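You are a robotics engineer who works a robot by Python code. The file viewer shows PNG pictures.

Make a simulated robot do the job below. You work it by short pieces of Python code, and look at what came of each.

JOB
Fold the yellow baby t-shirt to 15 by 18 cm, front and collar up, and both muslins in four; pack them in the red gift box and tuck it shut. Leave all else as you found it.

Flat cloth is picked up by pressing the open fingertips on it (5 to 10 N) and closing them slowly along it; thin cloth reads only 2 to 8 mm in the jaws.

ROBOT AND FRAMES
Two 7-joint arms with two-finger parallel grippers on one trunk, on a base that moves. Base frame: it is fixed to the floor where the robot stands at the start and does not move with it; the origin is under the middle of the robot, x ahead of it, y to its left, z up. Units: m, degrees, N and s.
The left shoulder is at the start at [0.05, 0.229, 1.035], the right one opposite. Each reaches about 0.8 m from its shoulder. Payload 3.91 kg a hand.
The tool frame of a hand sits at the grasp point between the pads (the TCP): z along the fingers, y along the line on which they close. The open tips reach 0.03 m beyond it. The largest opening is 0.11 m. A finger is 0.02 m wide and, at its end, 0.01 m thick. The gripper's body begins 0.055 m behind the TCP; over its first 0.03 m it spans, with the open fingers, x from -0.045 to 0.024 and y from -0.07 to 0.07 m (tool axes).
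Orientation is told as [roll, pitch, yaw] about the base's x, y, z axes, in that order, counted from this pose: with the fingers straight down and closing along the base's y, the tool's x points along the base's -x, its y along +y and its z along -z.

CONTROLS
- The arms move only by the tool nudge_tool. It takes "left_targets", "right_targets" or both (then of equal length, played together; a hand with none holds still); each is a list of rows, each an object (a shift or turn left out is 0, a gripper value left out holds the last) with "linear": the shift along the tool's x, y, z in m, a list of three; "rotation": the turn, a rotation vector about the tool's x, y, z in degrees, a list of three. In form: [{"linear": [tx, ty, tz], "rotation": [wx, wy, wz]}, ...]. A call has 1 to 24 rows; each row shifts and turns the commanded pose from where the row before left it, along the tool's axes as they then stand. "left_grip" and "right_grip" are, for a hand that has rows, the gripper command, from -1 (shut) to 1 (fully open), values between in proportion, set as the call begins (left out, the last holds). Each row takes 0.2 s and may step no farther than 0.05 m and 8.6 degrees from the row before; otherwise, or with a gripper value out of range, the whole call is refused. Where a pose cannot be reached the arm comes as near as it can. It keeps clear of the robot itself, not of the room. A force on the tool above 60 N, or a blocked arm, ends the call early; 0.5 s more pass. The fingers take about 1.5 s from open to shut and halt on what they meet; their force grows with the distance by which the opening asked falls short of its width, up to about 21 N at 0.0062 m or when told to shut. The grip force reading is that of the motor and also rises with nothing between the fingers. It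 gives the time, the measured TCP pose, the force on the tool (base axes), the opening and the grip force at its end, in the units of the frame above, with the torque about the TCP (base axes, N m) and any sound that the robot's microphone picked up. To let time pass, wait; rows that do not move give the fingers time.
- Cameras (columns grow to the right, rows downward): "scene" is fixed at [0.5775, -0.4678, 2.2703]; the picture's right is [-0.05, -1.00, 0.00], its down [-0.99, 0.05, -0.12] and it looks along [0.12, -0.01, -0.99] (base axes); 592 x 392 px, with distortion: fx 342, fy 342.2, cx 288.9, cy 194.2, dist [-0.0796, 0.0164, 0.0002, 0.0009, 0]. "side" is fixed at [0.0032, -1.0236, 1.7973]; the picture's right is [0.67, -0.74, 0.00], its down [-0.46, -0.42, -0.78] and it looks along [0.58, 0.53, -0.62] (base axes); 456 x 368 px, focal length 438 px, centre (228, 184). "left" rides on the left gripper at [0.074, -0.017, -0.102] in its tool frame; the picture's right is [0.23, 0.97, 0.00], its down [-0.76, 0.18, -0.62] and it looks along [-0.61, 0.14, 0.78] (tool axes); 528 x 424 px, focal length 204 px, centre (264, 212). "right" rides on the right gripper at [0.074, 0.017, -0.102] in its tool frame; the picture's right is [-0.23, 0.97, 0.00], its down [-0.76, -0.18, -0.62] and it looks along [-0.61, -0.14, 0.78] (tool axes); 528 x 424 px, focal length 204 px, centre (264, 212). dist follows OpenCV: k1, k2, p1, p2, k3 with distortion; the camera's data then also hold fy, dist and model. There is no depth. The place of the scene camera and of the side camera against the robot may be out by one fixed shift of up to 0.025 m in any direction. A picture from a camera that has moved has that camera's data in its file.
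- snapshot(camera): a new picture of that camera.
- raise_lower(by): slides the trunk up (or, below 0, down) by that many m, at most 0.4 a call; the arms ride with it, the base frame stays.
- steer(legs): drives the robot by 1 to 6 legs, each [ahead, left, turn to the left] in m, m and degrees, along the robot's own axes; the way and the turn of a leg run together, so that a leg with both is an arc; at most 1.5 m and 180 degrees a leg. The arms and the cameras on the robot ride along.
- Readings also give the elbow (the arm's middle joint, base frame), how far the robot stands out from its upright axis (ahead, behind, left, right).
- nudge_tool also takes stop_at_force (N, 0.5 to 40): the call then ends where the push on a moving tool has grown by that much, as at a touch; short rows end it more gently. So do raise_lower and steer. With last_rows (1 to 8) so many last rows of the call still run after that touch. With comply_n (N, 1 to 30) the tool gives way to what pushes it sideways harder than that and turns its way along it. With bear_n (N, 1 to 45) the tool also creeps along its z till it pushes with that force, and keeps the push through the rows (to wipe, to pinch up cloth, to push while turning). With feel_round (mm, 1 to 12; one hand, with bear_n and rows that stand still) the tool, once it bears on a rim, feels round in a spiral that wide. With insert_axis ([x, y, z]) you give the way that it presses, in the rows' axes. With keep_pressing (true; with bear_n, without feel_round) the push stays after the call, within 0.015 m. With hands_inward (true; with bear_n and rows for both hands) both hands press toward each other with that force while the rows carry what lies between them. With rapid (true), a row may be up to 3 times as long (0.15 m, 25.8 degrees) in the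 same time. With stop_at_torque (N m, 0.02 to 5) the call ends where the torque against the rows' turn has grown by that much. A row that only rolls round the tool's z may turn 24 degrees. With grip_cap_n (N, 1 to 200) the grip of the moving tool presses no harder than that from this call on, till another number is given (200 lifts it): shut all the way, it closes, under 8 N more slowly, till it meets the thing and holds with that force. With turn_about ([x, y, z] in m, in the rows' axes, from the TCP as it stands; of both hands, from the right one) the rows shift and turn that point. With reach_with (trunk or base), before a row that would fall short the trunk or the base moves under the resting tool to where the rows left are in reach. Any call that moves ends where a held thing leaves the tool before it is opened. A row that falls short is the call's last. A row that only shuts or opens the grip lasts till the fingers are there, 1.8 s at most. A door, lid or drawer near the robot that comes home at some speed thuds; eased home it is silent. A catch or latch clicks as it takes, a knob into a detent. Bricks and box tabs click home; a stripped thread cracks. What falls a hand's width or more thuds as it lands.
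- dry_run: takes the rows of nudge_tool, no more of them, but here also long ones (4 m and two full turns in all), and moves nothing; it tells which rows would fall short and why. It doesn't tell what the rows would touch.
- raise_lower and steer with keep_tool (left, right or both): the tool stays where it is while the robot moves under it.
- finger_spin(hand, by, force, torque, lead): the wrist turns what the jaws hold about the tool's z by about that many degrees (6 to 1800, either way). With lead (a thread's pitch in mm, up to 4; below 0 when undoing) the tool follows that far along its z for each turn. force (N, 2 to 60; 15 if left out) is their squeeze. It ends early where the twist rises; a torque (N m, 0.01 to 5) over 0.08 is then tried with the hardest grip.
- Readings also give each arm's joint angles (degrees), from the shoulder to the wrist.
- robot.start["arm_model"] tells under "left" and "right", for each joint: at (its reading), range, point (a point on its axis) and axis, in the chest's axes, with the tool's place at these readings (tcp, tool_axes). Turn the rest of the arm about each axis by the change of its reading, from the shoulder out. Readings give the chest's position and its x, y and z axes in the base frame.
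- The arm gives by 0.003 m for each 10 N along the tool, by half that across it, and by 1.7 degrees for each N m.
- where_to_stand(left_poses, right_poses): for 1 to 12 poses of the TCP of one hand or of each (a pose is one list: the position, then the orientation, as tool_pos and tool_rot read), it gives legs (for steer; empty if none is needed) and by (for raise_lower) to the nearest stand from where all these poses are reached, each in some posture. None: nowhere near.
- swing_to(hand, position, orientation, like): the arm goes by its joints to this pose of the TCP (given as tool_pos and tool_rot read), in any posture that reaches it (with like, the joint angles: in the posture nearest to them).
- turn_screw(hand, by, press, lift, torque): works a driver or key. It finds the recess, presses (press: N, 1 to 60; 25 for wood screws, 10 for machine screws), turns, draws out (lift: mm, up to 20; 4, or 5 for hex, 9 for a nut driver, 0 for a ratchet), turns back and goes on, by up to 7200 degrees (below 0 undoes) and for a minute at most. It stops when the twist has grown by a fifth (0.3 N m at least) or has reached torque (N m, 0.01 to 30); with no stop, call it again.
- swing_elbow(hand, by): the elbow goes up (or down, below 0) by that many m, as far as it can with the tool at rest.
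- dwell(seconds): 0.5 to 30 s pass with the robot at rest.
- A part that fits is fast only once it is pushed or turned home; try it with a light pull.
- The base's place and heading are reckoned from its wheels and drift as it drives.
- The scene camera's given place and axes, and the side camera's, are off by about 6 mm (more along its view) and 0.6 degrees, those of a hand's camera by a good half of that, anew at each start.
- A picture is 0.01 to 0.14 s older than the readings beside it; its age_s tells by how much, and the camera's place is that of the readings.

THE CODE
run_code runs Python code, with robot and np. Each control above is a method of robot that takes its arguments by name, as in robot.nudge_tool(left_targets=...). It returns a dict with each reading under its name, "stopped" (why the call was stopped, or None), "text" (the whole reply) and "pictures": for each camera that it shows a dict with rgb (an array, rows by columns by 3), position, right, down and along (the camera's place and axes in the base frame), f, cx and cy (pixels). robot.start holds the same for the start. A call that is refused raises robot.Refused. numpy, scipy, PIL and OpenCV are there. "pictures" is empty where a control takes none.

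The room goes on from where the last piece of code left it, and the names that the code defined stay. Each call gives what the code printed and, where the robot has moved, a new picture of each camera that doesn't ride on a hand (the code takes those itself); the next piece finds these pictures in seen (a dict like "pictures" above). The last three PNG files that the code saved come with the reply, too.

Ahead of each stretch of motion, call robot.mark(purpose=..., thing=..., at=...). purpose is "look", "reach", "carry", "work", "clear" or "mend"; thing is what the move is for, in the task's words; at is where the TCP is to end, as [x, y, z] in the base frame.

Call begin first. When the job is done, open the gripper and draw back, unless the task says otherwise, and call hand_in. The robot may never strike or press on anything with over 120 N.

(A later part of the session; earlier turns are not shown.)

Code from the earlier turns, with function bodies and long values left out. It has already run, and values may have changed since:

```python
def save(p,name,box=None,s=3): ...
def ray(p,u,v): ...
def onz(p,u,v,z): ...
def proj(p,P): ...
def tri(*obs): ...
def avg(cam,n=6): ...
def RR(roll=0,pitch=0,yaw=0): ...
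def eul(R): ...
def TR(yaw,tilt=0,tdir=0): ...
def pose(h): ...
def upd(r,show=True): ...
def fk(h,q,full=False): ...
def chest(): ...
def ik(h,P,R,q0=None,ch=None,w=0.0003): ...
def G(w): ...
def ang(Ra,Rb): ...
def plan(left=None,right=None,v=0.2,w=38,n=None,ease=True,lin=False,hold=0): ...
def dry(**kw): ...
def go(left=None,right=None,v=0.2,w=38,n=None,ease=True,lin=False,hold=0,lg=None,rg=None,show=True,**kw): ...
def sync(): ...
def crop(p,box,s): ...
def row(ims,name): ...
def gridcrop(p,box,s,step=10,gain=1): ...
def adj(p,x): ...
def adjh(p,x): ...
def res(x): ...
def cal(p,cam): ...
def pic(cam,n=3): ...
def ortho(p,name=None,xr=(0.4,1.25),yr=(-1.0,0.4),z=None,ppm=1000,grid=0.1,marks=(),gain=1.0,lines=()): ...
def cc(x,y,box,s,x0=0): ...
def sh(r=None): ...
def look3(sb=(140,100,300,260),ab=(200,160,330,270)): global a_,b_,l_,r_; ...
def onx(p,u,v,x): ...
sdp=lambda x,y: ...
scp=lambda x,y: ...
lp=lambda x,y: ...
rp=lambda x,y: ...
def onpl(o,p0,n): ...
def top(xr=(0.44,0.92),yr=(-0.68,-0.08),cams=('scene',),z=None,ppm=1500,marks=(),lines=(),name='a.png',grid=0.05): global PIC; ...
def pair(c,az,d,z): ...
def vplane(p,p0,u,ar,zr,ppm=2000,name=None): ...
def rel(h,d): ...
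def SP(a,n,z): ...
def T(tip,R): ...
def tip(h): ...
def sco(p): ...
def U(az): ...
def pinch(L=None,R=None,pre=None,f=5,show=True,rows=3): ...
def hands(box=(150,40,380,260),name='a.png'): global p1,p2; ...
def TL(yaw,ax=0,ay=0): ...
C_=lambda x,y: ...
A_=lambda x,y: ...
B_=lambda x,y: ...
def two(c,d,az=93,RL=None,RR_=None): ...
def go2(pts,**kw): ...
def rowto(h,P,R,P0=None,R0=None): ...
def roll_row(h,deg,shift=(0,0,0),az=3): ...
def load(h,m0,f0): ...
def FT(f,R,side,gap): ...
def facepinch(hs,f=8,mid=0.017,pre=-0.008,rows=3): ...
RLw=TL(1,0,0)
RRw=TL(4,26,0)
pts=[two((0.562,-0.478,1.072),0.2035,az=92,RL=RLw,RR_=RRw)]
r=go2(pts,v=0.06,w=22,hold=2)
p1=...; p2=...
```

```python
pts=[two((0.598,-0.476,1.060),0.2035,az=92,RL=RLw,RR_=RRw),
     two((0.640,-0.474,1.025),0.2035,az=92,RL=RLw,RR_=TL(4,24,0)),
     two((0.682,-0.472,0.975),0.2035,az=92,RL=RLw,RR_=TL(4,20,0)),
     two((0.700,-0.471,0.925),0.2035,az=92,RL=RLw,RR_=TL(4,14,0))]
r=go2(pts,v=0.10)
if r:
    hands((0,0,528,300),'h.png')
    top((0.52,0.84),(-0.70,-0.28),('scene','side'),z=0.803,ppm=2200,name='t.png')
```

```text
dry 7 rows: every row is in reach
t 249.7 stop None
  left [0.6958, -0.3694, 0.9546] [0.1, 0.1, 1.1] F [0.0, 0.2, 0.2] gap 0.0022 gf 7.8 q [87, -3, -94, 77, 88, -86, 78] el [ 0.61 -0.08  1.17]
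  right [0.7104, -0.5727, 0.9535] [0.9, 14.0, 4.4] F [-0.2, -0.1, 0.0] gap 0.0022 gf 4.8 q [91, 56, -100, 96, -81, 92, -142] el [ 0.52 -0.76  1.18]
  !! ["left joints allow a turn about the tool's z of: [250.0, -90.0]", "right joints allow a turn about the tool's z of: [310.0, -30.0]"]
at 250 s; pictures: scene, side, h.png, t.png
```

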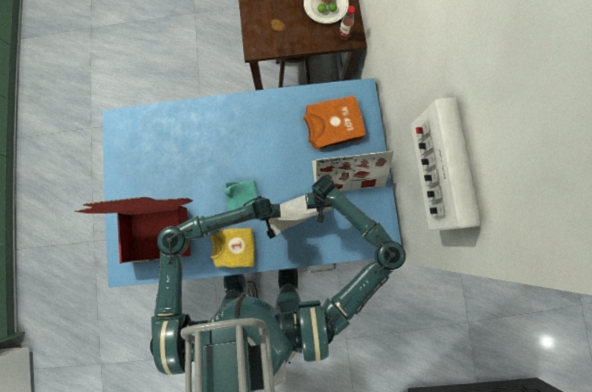

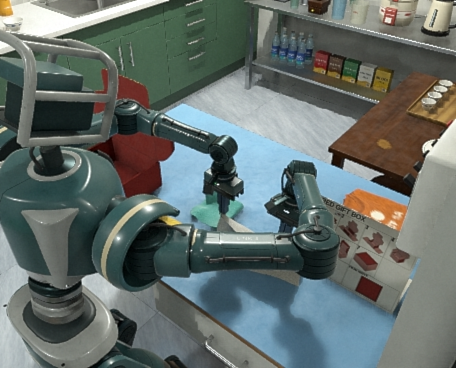

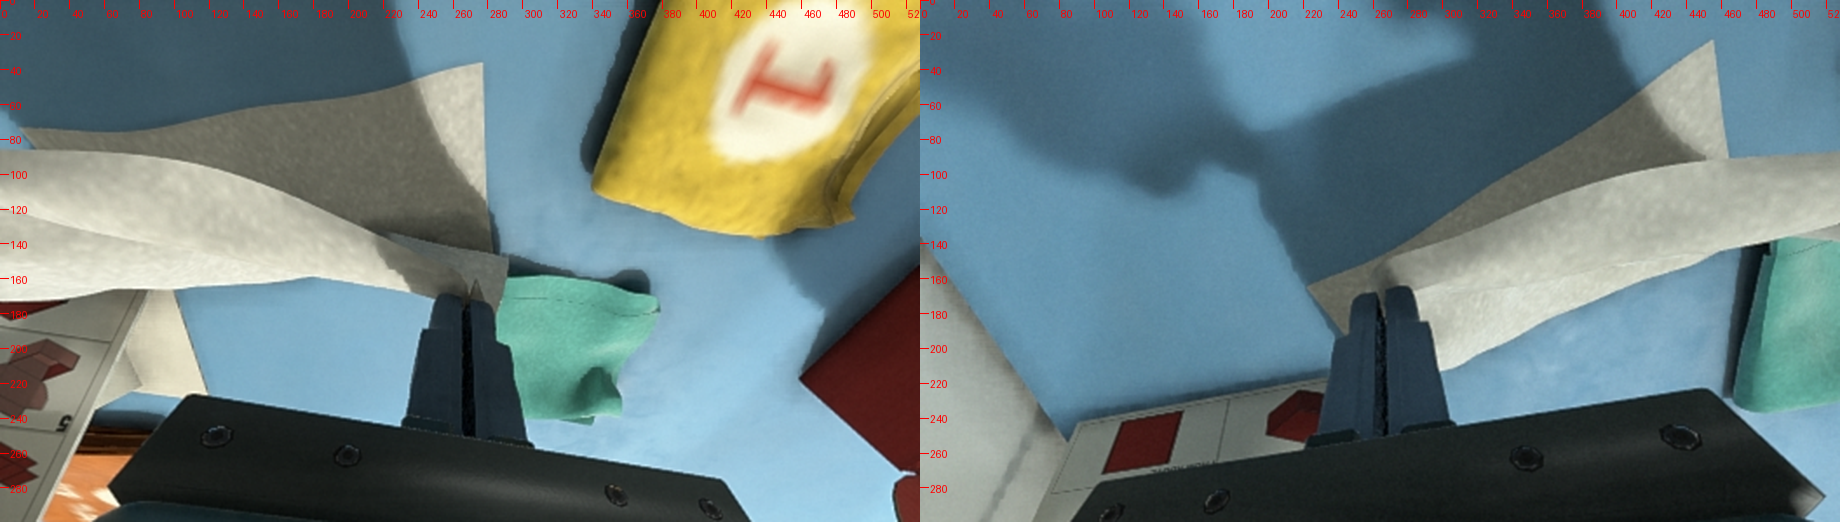

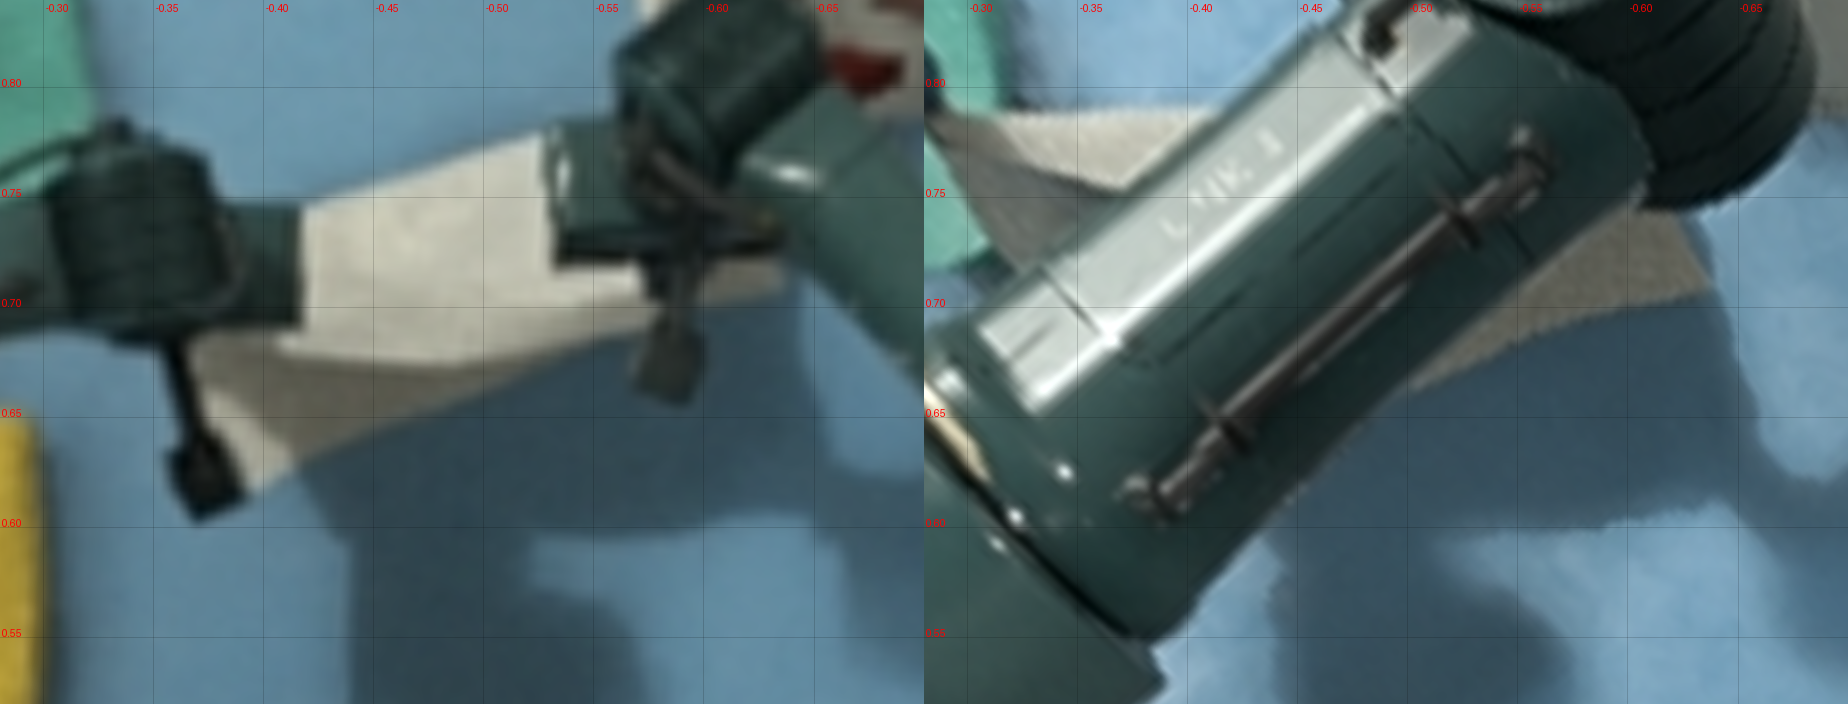

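```python
def lr(L,dx,dz,d=0.2030,RL=None,RR_=None):
    L=np.array(L,float);dy=np.sqrt(d*d-dx*dx-dz*dz);return T(L,RL),T(L+[dx,-dy,dz],RR_)
robot.mark(purpose='mend',thing='white muslin, first fold',at=[0.565,-0.40,1.11])
RRw=TL(0,10,0)
pts=[lr((0.675,-0.378,0.985),-0.005,-0.012,RL=RLw,RR_=TL(2,13,0)),
     lr((0.620,-0.390,1.05),-0.018,-0.032,RL=TL(-1,0,0),RR_=RRw),
     lr((0.568,-0.398,1.078),-0.026,-0.042,RL=TL(-3,0,0),RR_=RRw)]
r=go2(pts,v=0.12,hold=2)
if r:
    p1=pic('left',1);p2=pic('right',1)
    row([gridcrop(p1,(60,40,330,220),3.4,10,1.2),gridcrop(p2,(180,40,480,280),3.1,10,1.2)],'h.png')
    b_=pic('side',2)
    row([vplane(b_,[0.565,0,0],[0.052,-0.9986,0],(0.3,0.72),(0.72,1.10),ppm=2000),gridcrop(pic('scene',2),(250,180,370,280),7)],'b.png')
```

```text
dry 7 rows: every row is in reach
t 252.5 stop None
  left [0.5688, -0.3969, 1.1079] [0.0, -0.1, -2.9] F [0.0, 0.2, 0.3] gap 0.0022 gf 8.4 q [102, -6, -79, 95, 102, -98, 97] el [ 0.6  -0.1   1.25]
  right [0.5471, -0.5946, 1.066] [0.3, 10.0, -0.2] F [0.1, -0.1, -0.1] gap 0.0022 gf 5.1 q [105, 83, -90, 134, -70, 105, -124] el [ 0.39 -0.82  1.2 ]
  !! ["left joints allow a turn about the tool's z of: [270.0, -110.0]", "right joints allow a turn about the tool's z of: [290.0, -40.0]"]
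at 255 s; pictures: scene, side, h.png, b.png
```

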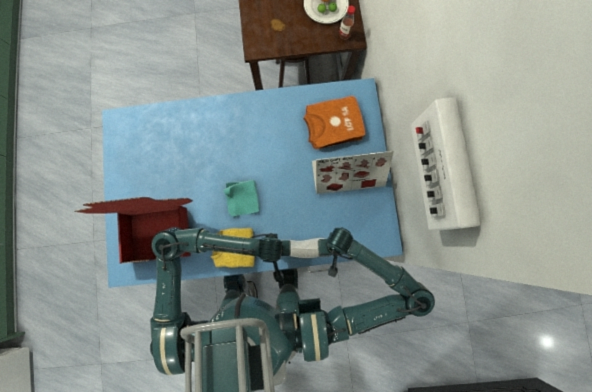

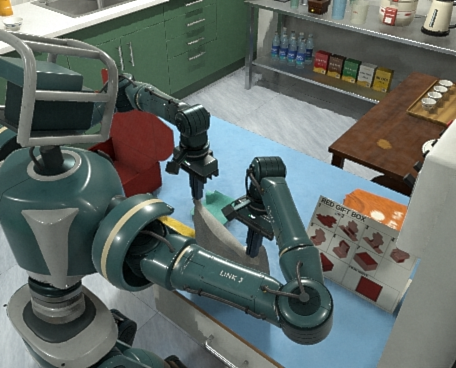

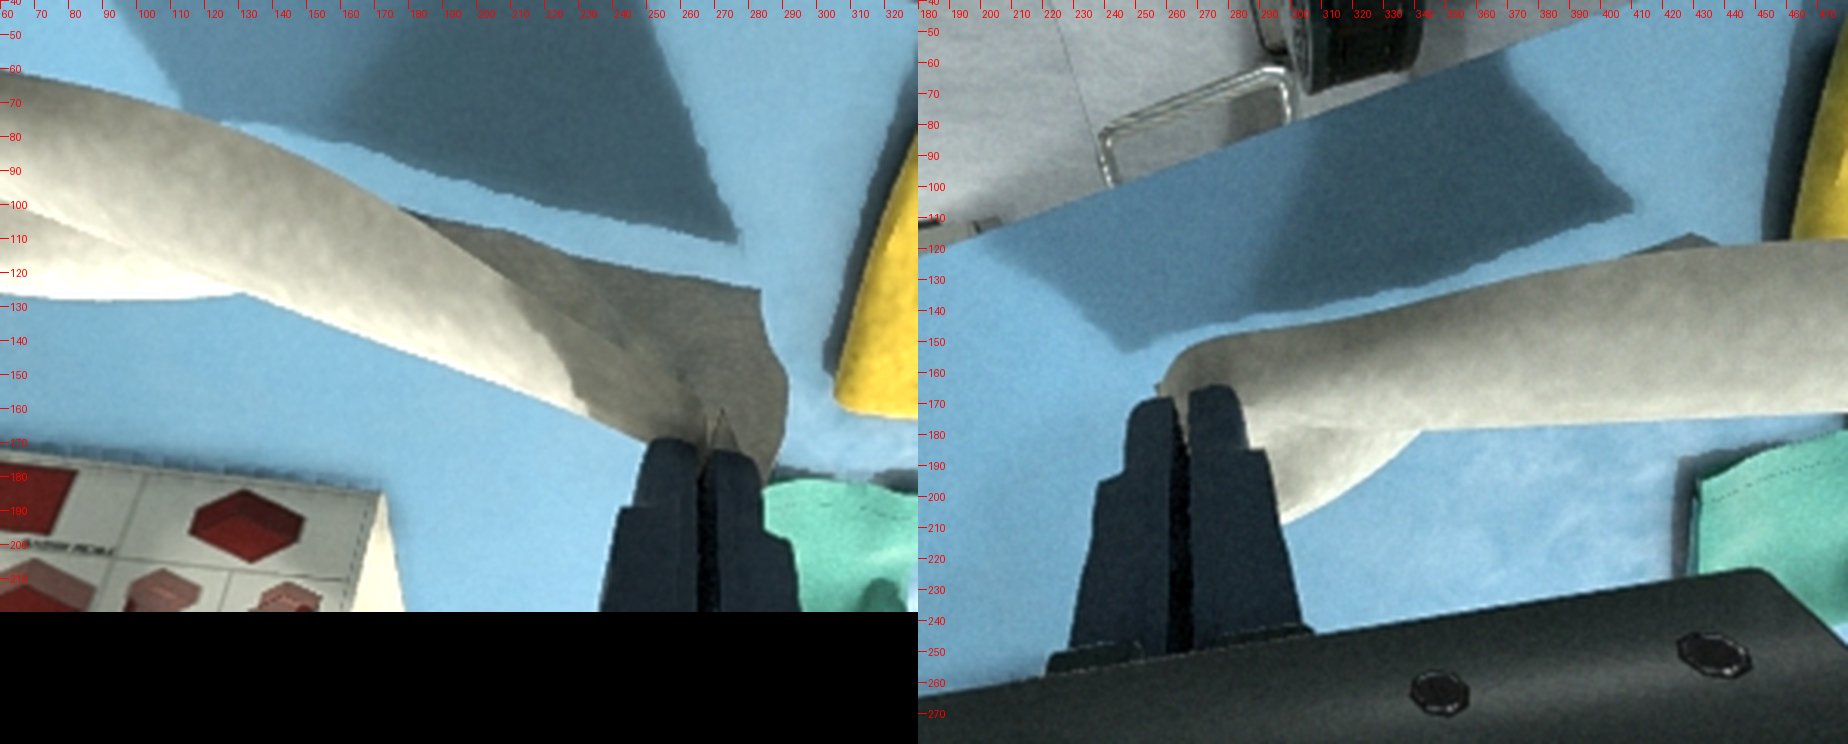

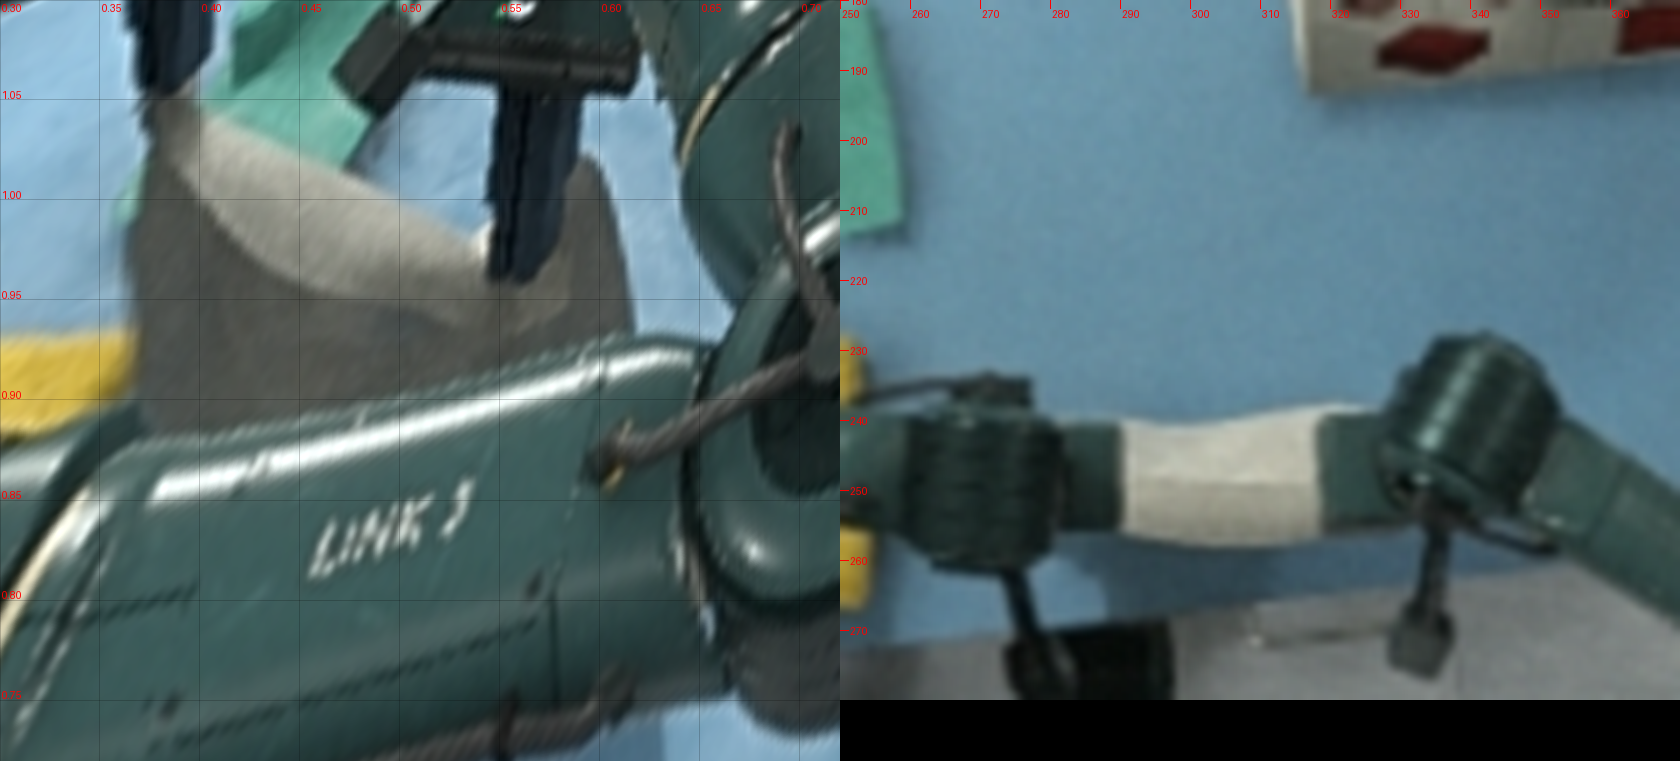

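```python
print(tri((p1,283.5,125),(p2,429.5,115.5)),'shadowBL',onz(p1,278,112,0.802),onz(p2,411,107,0.802))
print('shadowBR',onz(p2,247,153,0.802),[onz(p2,256,164,z).round(3) for z in(0.815,0.825,0.835)])
```

```text
(array([ 0.5822, -0.3593,  0.8317]), [0.0118, 0.0118]) shadowBL [ 0.58165831 -0.3693178   0.802     ] [ 0.55713286 -0.37269973  0.802     ]
shadowBR [ 0.56819436 -0.64672364  0.802     ] [array([ 0.588, -0.634,  0.815]), array([ 0.585, -0.633,  0.825]), array([ 0.583, -0.631,  0.835])]
at 255 s; pictures: none, as the robot has not moved
```

```python
robot.mark(purpose='work',thing='white muslin, first fold',at=[0.63,-0.39,0.842])
RLw=TL(-1,0,0);RRw=TL(1,8,0)
pts=[lr((0.598,-0.401,1.062),-0.024,-0.043,RL=RLw,RR_=RRw),
     lr((0.638,-0.400,1.030),-0.022,-0.041,RL=RLw,RR_=RRw),
     lr((0.678,-0.396,0.982),-0.018,-0.034,RL=RLw,RR_=RRw),
     lr((0.697,-0.392,0.925),-0.010,-0.022,RL=RLw,RR_=RRw)]
r=go2(pts,v=0.10)
if r:
    hands((0,0,528,300),'h.png')
    top((0.52,0.84),(-0.70,-0.28),('scene','side'),z=0.803,ppm=2200,name='t.png')
```

```text
dry 7 rows: every row is in reach
t 257.5 stop None
  left [0.6962, -0.393, 0.955] [0.0, 0.0, -1.1] F [-0.1, 0.2, 0.1] gap 0.0022 gf 8.2 q [87, -7, -94, 72, 88, -86, 75] el [ 0.61 -0.11  1.17]
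  right [0.6904, -0.5933, 0.9327] [-0.3, 8.1, 1.1] F [0.0, 0.0, 0.0] gap 0.0022 gf 4.2 q [89, 64, -100, 104, -88, 85, -138] el [ 0.49 -0.78  1.18]
  !! ["left joints allow a turn about the tool's z of: [240.0, -100.0]", "right joints allow a turn about the tool's z of: [310.0, -30.0]"]
at 258 s; pictures: scene, side, h.png, t.png
```

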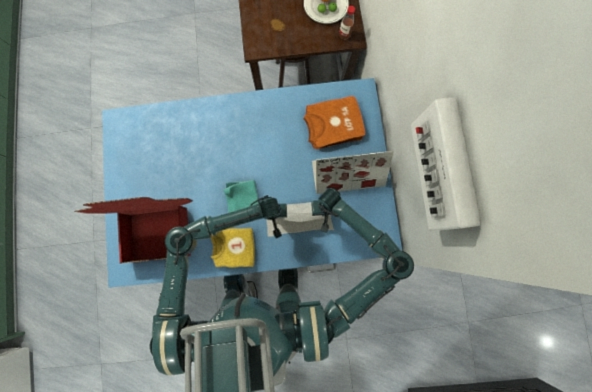

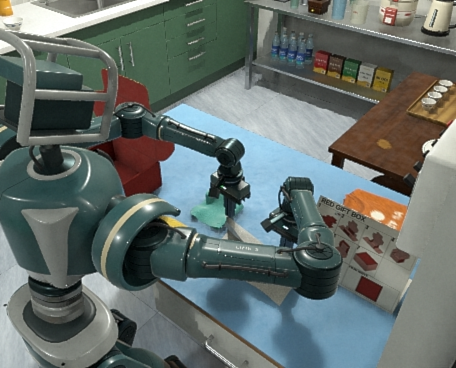

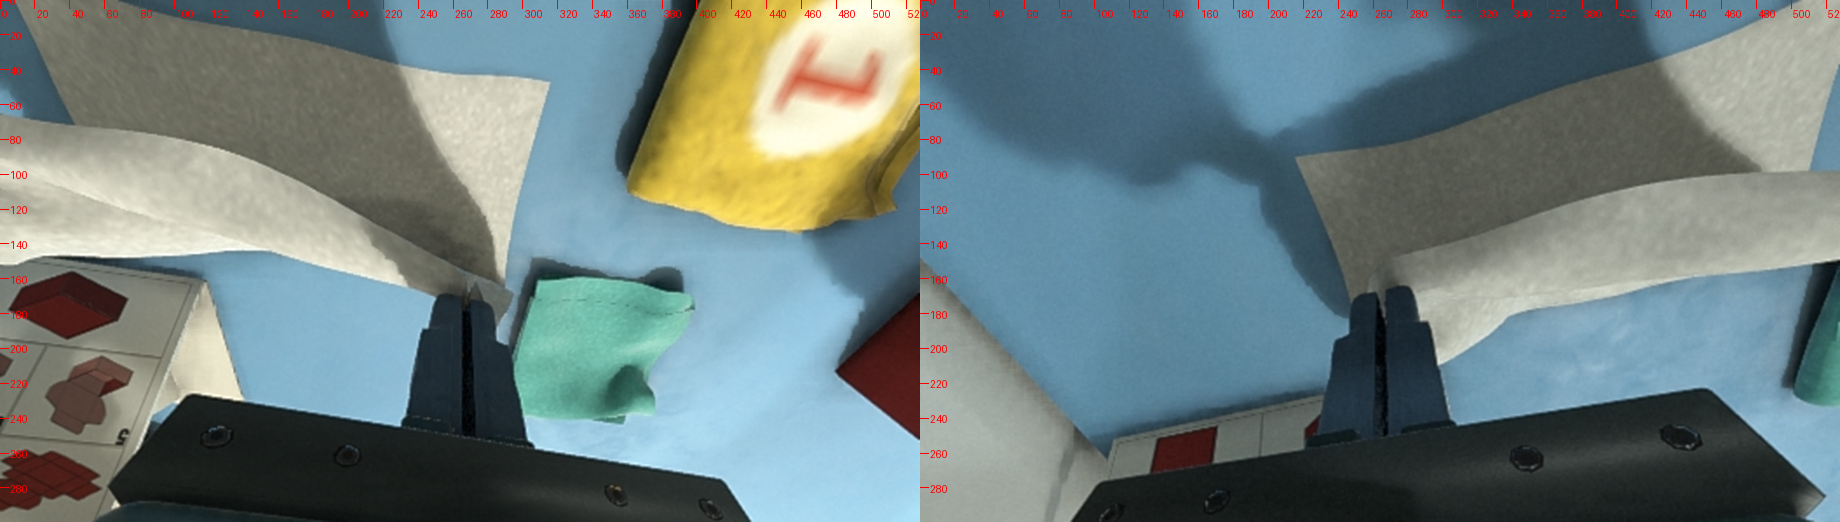

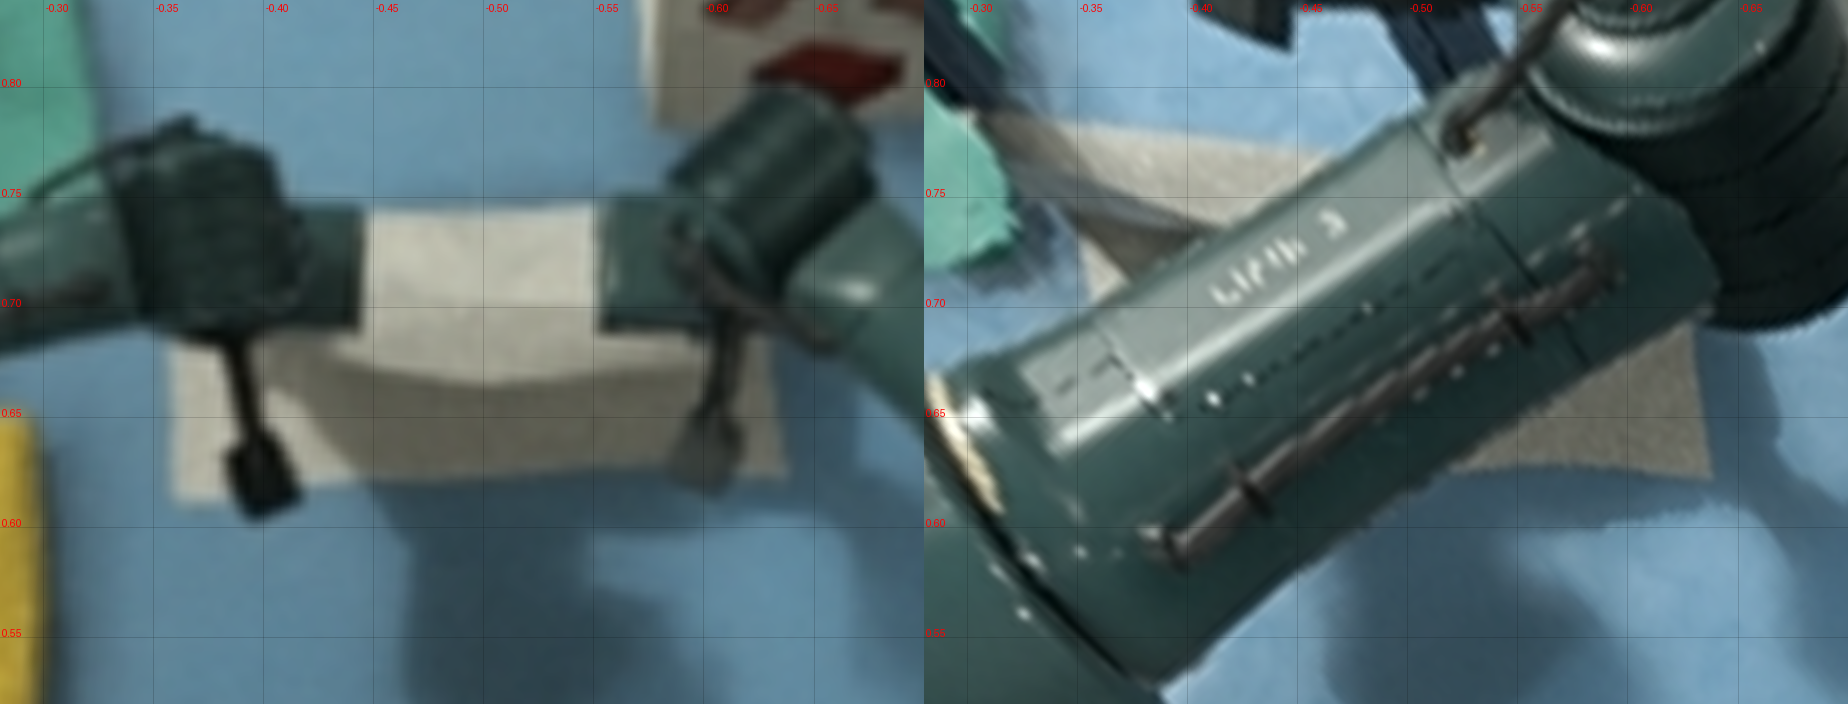

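```python
print(onz(p1,315.5,47,0.802),onz(p2,215.5,90,0.802))
pts=[lr((0.680,-0.394,0.884),-0.002,-0.012,RL=RLw,RR_=TL(2,6,0)),
     lr((0.658,-0.396,0.844),0.005,-0.004,RL=TL(1,0,0),RR_=TL(3,4,0)),
     lr((0.642,-0.397,0.811),0.009,0.0,RL=TL(1,0,0),RR_=TL(3,3,0))]
r=go2(pts,v=0.10)
if r:
    hands((100,20,430,300),'h.png')
    top((0.56,0.80),(-0.68,-0.32),('scene',),z=0.803,ppm=2600,name='t.png')
```

```text
[ 0.61242885 -0.35919688  0.802     ] [ 0.62408864 -0.63955128  0.802     ]
dry 5 rows: every row is in reach
t 259.7 stop None
  left [0.6417, -0.3969, 0.8411] [0.0, 0.0, 1.0] F [0.0, -0.1, 0.4] gap 0.0022 gf 8.0 q [76, -8, -103, 77, 79, -76, 86] el [ 0.6  -0.11  1.11]
  right [0.6524, -0.5993, 0.8412] [0.2, 3.1, 3.1] F [0.3, -0.3, 2.3] gap 0.0022 gf 4.5 q [79, 67, -106, 110, -102, 69, -135] el [ 0.47 -0.79  1.15]
  !! ["left joints allow a turn about the tool's z of: [250.0, -90.0]", "right joints allow a turn about the tool's z of: [310.0, -30.0]"]
at 260 s; pictures: scene, side, h.png, t.png
```

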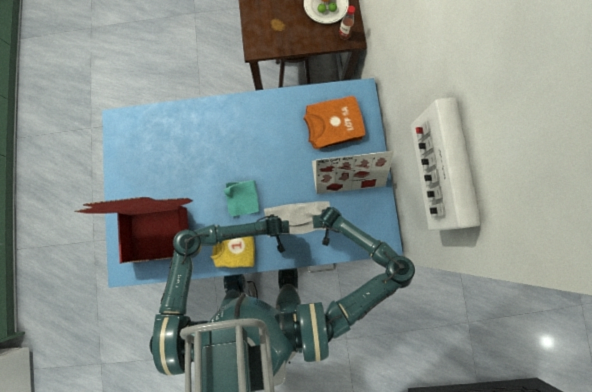

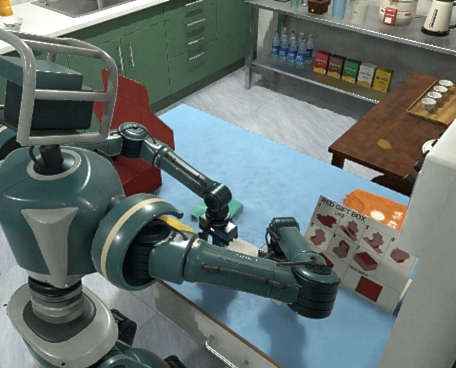

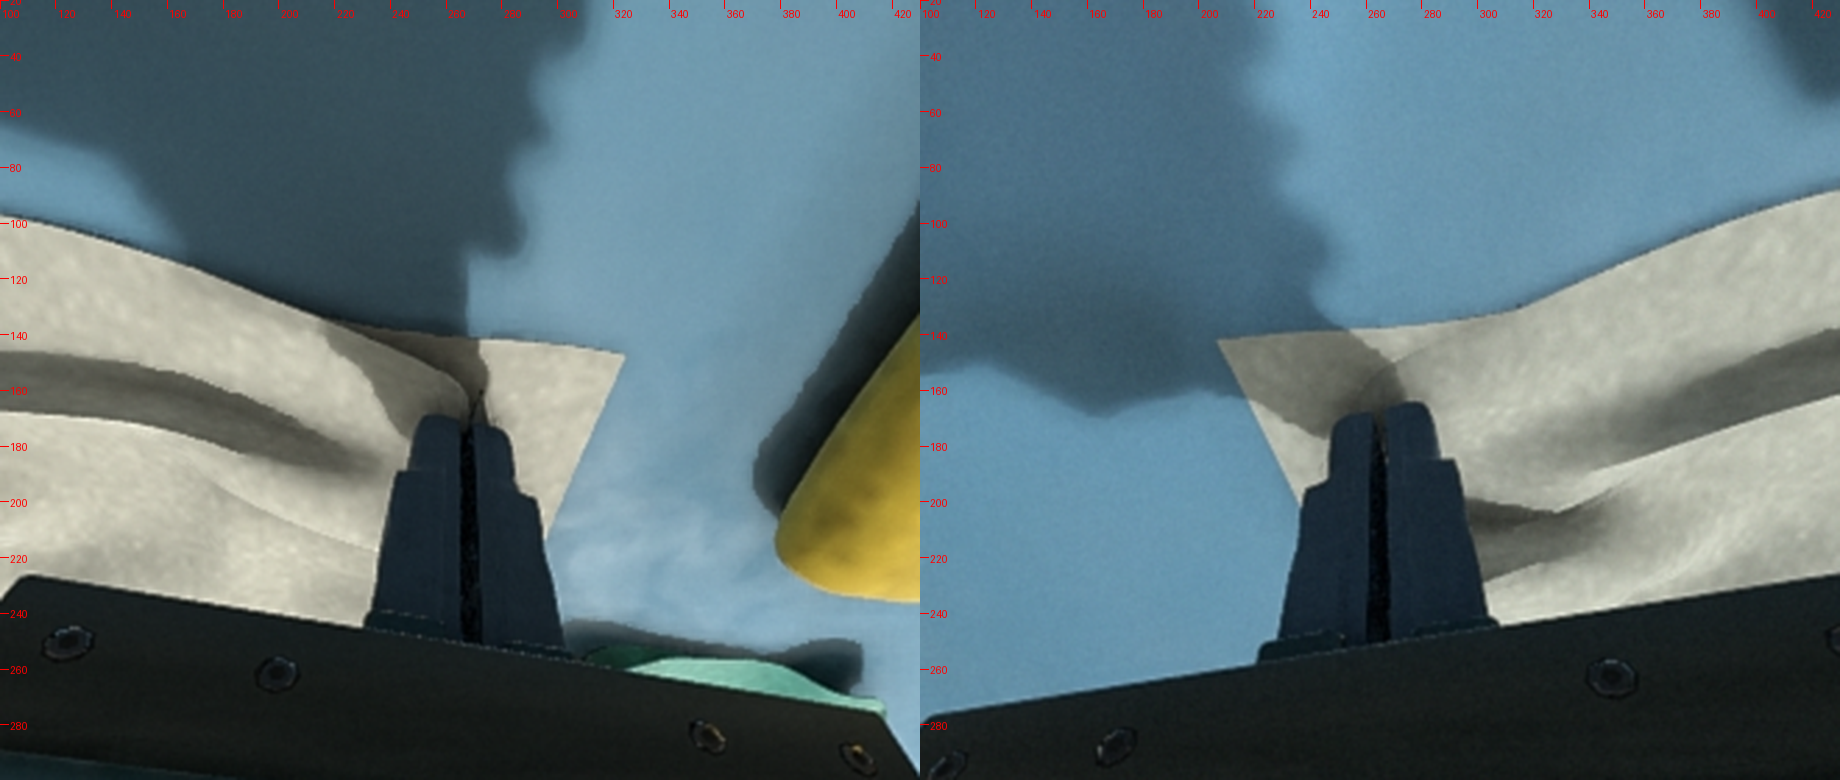

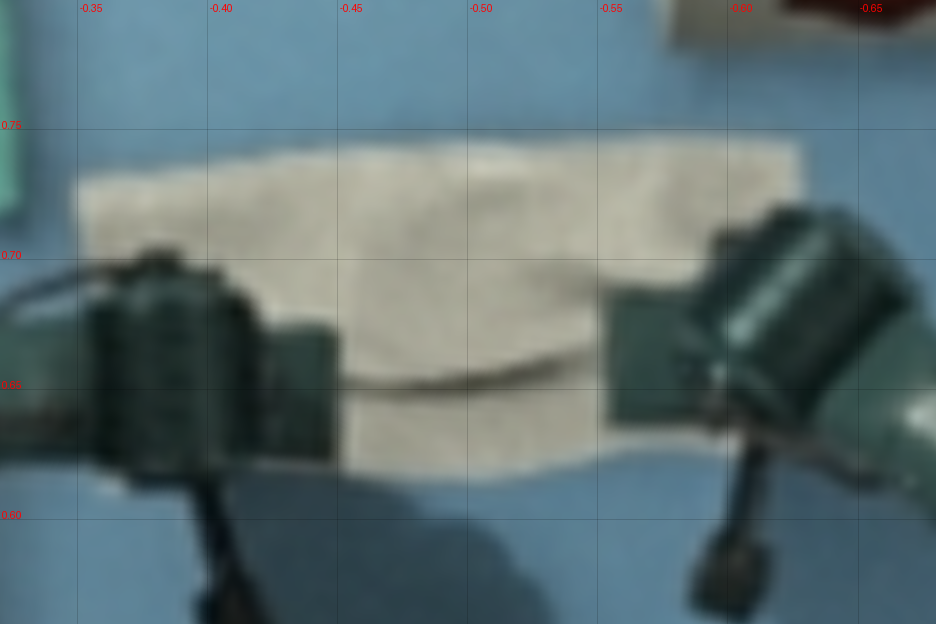

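```python
robot.mark(purpose='clear',thing='white muslin',at=[0.645,-0.38,0.855])
go(left=[T((0.645,-0.397,0.823),TL(1,0,0))],right=[T((0.655,-0.5995,0.827),TL(3,3,0))],n=1,show=False)
r=go(left=[T((0.645,-0.378,0.825),TL(1,0,0))],right=[T((0.655,-0.619,0.829),TL(3,1,0))],n=3,hold=1,lg=0.044,rg=0.044,grip_cap_n=200)
hands((100,20,430,300),'h.png')
top((0.56,0.80),(-0.68,-0.32),('scene',),z=0.803,ppm=2600,name='t.png')
```

```text
t 261.4 stop None
  left [0.6449, -0.3782, 0.8552] [0.0, 0.0, 1.0] F [-0.2, 0.0, 0.2] gap 0.0443 gf 0.1 q [78, -4, -102, 82, 79, -77, 86] el [ 0.6  -0.09  1.11]
  right [0.655, -0.6187, 0.8585] [0.0, 0.8, 2.7] F [0.1, 0.1, -0.3] gap 0.0439 gf 0.1 q [80, 72, -105, 112, -102, 69, -137] el [ 0.45 -0.8   1.16]
  !! ["left joints allow a turn about the tool's z of: [250.0, -90.0]", "right joints allow a turn about the tool's z of: [310.0, -30.0]"]
at 261 s; pictures: scene, side, h.png, t.png
```

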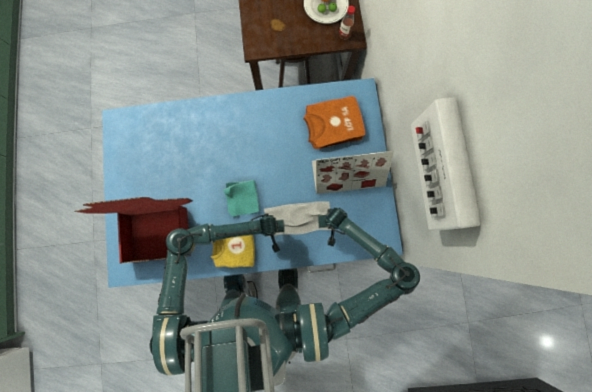

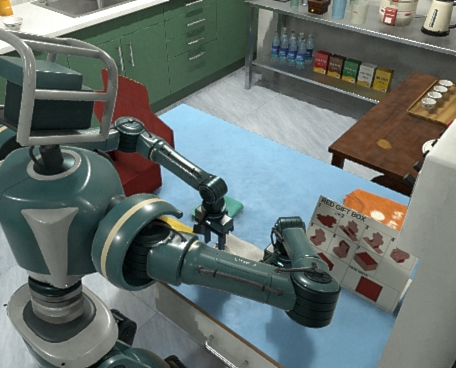

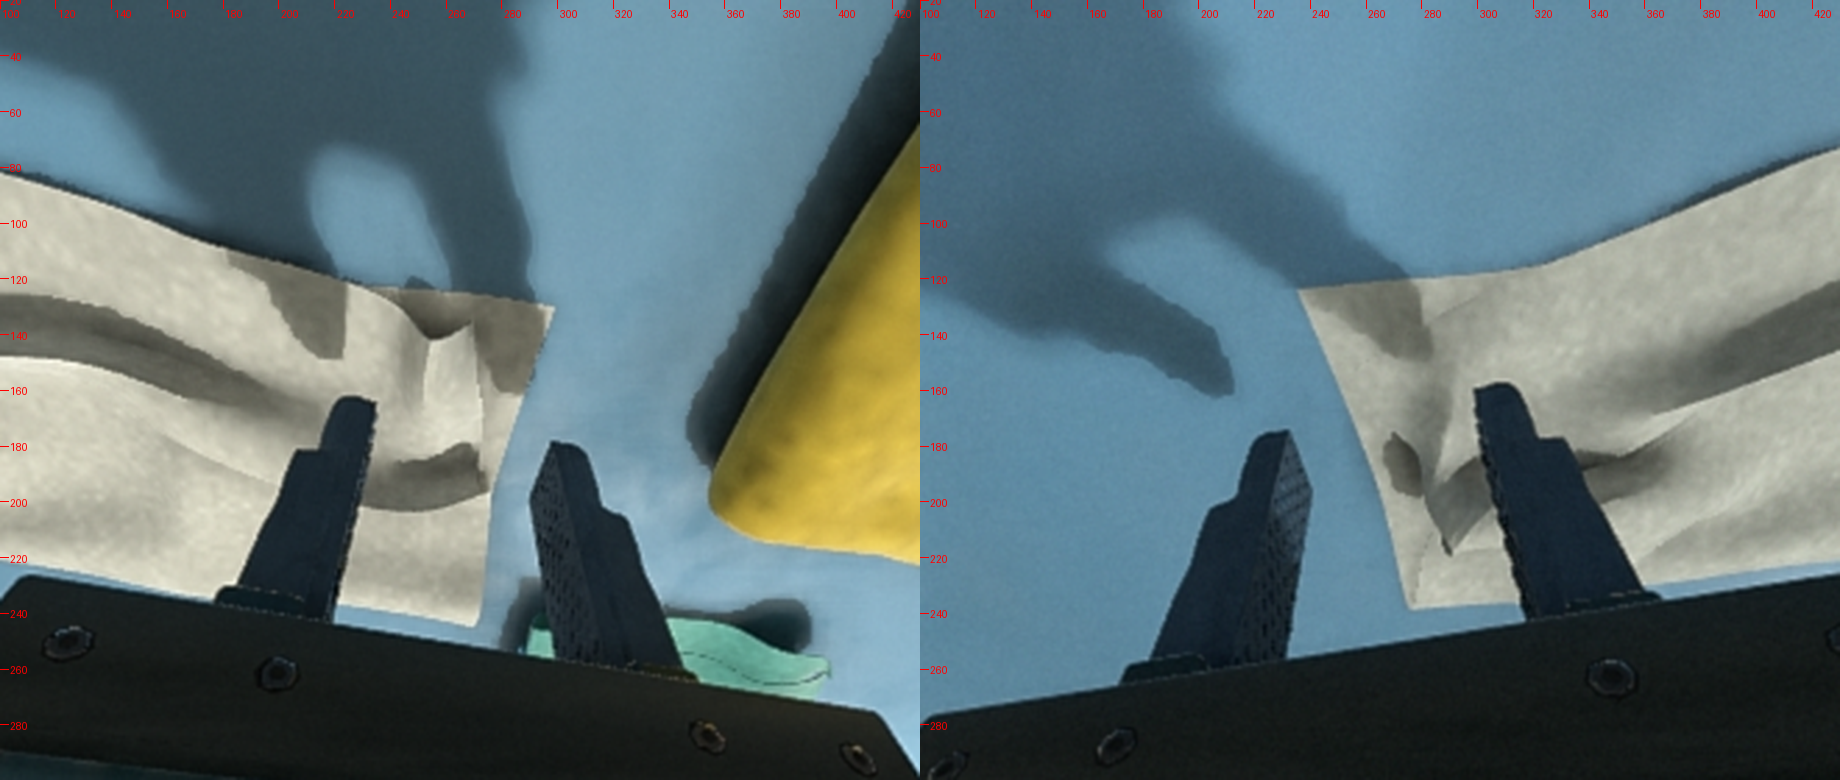

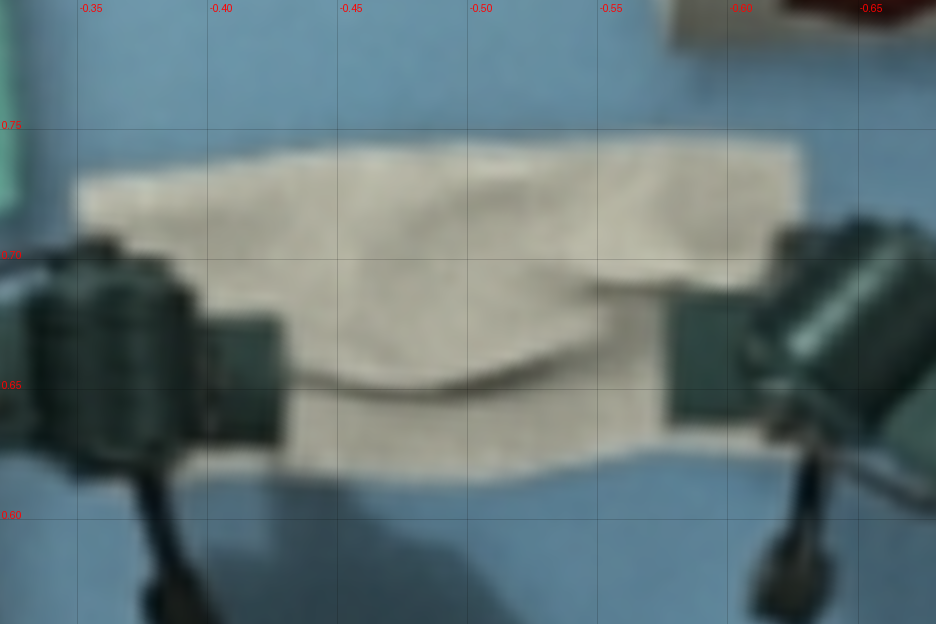

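```python
p1=pic('left',4);p2=pic('right',4)
row([gridcrop(p1,(0,40,140,240),4.6,10,1.15),gridcrop(p2,(225,105,345,245),6.5,10,1.15)],'h.png')
row([gridcrop(p1,(200,105,320,255),6,10,1.15),gridcrop(p2,(400,40,528,240),4.5,10,1.15)],'t.png')
```

```text
at 261 s; pictures: h.png, t.png
```

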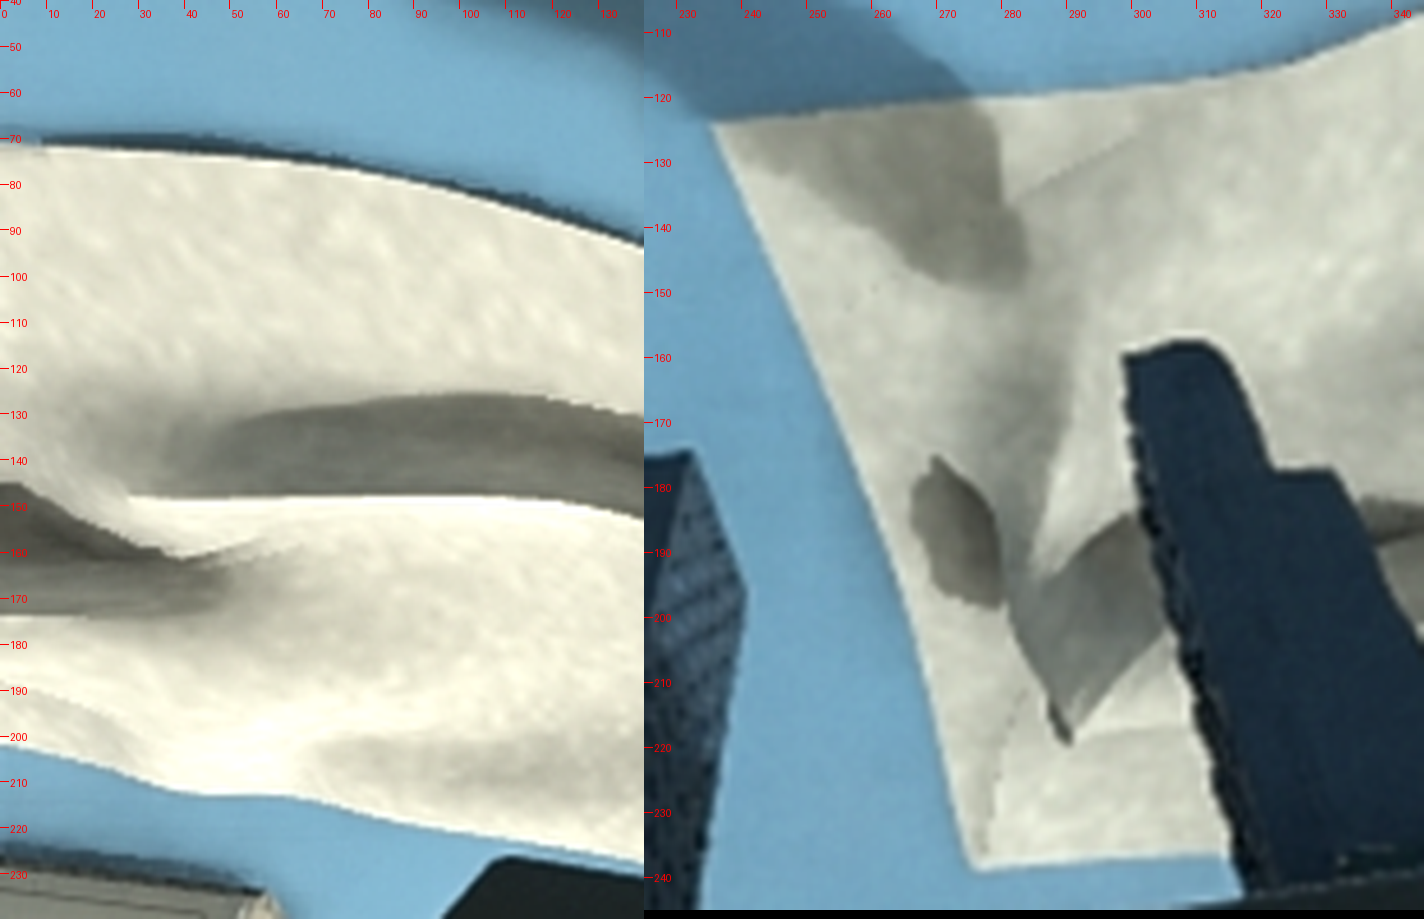

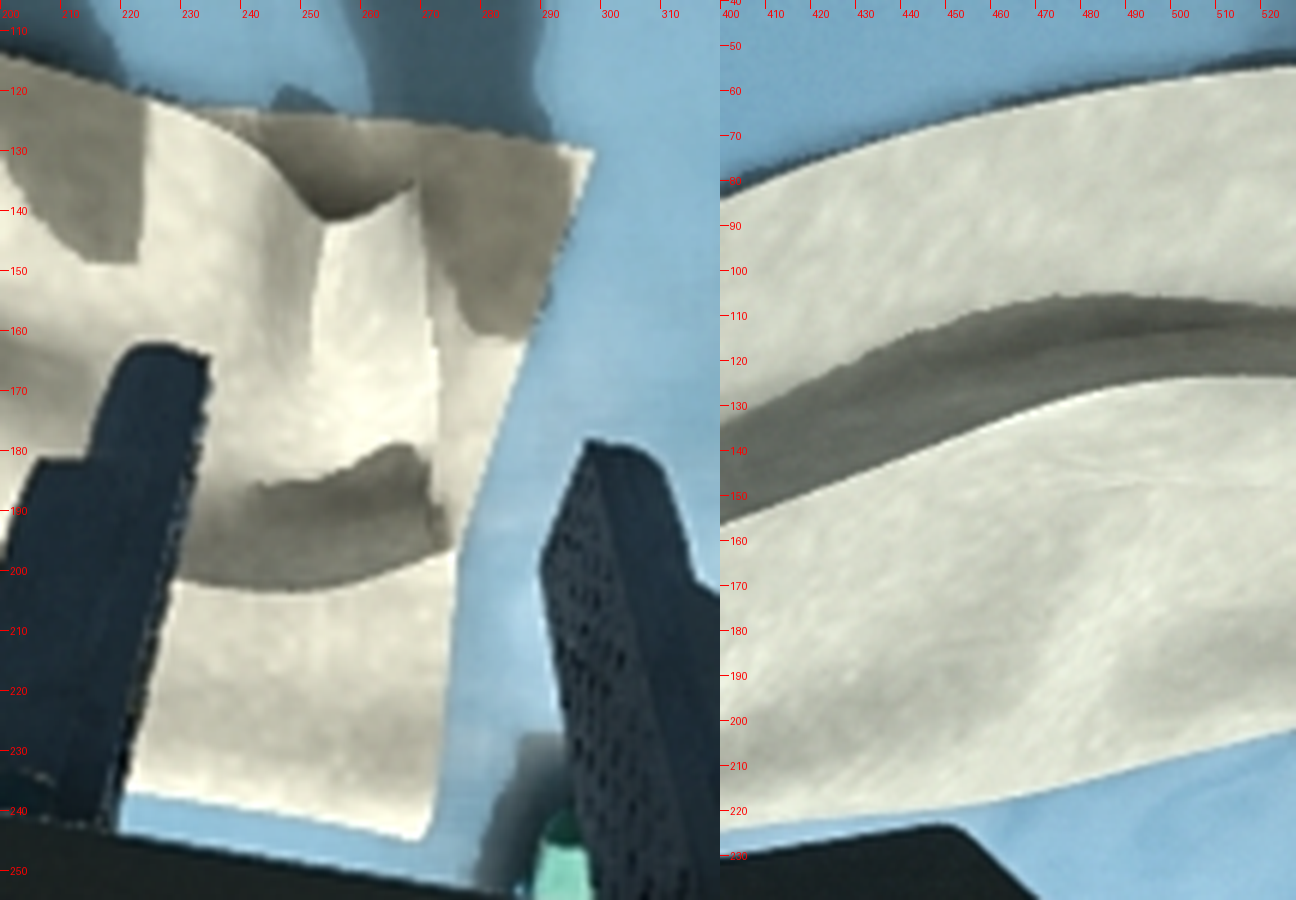

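```python
for z in (0.81,0.82):
    print(z,'L',[onz(p1,u,v,z).round(3) for u,v in[(254,142),(252,165),(269,135),(276,197)]])
    print(z,'R',[onz(p2,u,v,z).round(3) for u,v in[(283,137),(289,165),(288,218),(260,149)]])
print(onz(p1,299,130,0.802),onz(p1,269,245,0.81),onz(p2,236,124,0.802),onz(p2,275,238,0.81))
```

```text
0.81 L [array([ 0.626, -0.389,  0.81 ]), array([ 0.644, -0.387,  0.81 ]), array([ 0.619, -0.38 ,  0.81 ]), array([ 0.669, -0.36 ,  0.81 ])]
0.81 R [array([ 0.636, -0.607,  0.81 ]), array([ 0.658, -0.605,  0.81 ]), array([ 0.711, -0.612,  0.81 ]), array([ 0.641, -0.624,  0.81 ])]
0.82 L [array([ 0.623, -0.39 ,  0.82 ]), array([ 0.639, -0.387,  0.82 ]), array([ 0.615, -0.381,  0.82 ]), array([ 0.662, -0.362,  0.82 ])]
0.82 R [array([ 0.632, -0.607,  0.82 ]), array([ 0.653, -0.605,  0.82 ]), array([ 0.702, -0.612,  0.82 ]), array([ 0.638, -0.623,  0.82 ])]
[ 0.61201701 -0.35860305  0.802     ] [ 0.73061865 -0.34973071  0.81      ] [ 0.62287342 -0.63856278  0.802     ] [ 0.73469008 -0.62762081  0.81      ]
at 261 s; pictures: none, as the robot has not moved
```

```python
g=0.044
Rl_=TL(1,0,-2);Rr2=TL(3,0,2)
robot.mark(purpose='work',thing='white muslin, smoothing its corners',at=[0.64,-0.35,0.834])
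a=dict(left=[FT((0.638,-0.392,0.816),Rl_,-1,g),FT((0.637,-0.385,0.805),Rl_,-1,g),FT((0.635,-0.366,0.8035),Rl_,-1,g),FT((0.633,-0.362,0.83),Rl_,-1,g)],
       right=[FT((0.652,-0.605,0.819),Rr2,1,g),FT((0.651,-0.612,0.805),Rr2,1,g),FT((0.648,-0.631,0.8035),Rr2,1,g),FT((0.648,-0.633,0.835),Rr2,1,g)])
d=dry(**a)
if 'every row' in d['text']:
    r=go(**a,v=0.05)
    hands((170,60,400,280),'h.png')
    robot.mark(purpose='reach',thing='white muslin',at=[0.675,-0.39,0.895])
    a=dict(left=[T((0.62,-0.30,0.885),TL(1,0,2)),T((0.59,-0.20,0.925),TL(2,-2,4)),T((0.575,-0.165,0.93),TL(3,-2,5))],
           right=[T((0.655,-0.62,0.87),TL(3,0,0)),T((0.668,-0.51,0.885),TL(3,0,0)),T((0.675,-0.395,0.868),TL(3,0,0))])
    d=dry(**a)
    if 'every row' in d['text']:
        r=go(**a,v=0.16,rg=0.04)
        top((0.57,0.80),(-0.68,-0.32),('scene','right'),z=0.805,ppm=2500,name='t.png')
        row([gridcrop(pic('right',3),(120,60,340,240),6,10,1.1)],'b.png')
```

```text
dry 3 rows: every row is in reach
t 263.6 stop None
  left [0.6333, -0.3413, 0.8601] [2.0, -0.1, 1.0] F [-0.1, 0.2, 0.0] gap 0.0443 gf 0.1 q [79, 2, -104, 90, 79, -78, 89] el [ 0.6  -0.06  1.12]
  right [0.6497, -0.6546, 0.8657] [-1.8, 0.0, 3.1] F [0.1, 0.2, -0.3] gap 0.0439 gf 0.2 q [80, 77, -104, 112, -103, 70, -142] el [ 0.42 -0.81  1.17]
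  !! ["left joints allow a turn about the tool's z of: [260.0, -110.0]", "right joints allow a turn about the tool's z of: [310.0, -30.0]"]
dry 9 rows: every row is in reach
t 266.3 stop None
  left [0.5741, -0.1626, 0.9601] [-5.0, -1.6, 2.8] F [0.1, 0.2, 0.4] gap 0.0443 gf 0.1 q [90, 44, -98, 132, 83, -79, 88] el [0.52 0.15 1.18]
  right [0.6748, -0.3942, 0.8985] [0.0, 0.0, 3.0] F [0.1, 0.1, -0.1] gap 0.04 gf 0.1 q [84, 36, -101, 109, -100, 78, -106] el [ 0.59 -0.68  1.15]
  !! ["left joints allow a turn about the tool's z of: [260.0, -80.0]", "right joints allow a turn about the tool's z of: [280.0, -60.0]"]
at 266 s; pictures: scene, side, h.png, t.png, b.png
```

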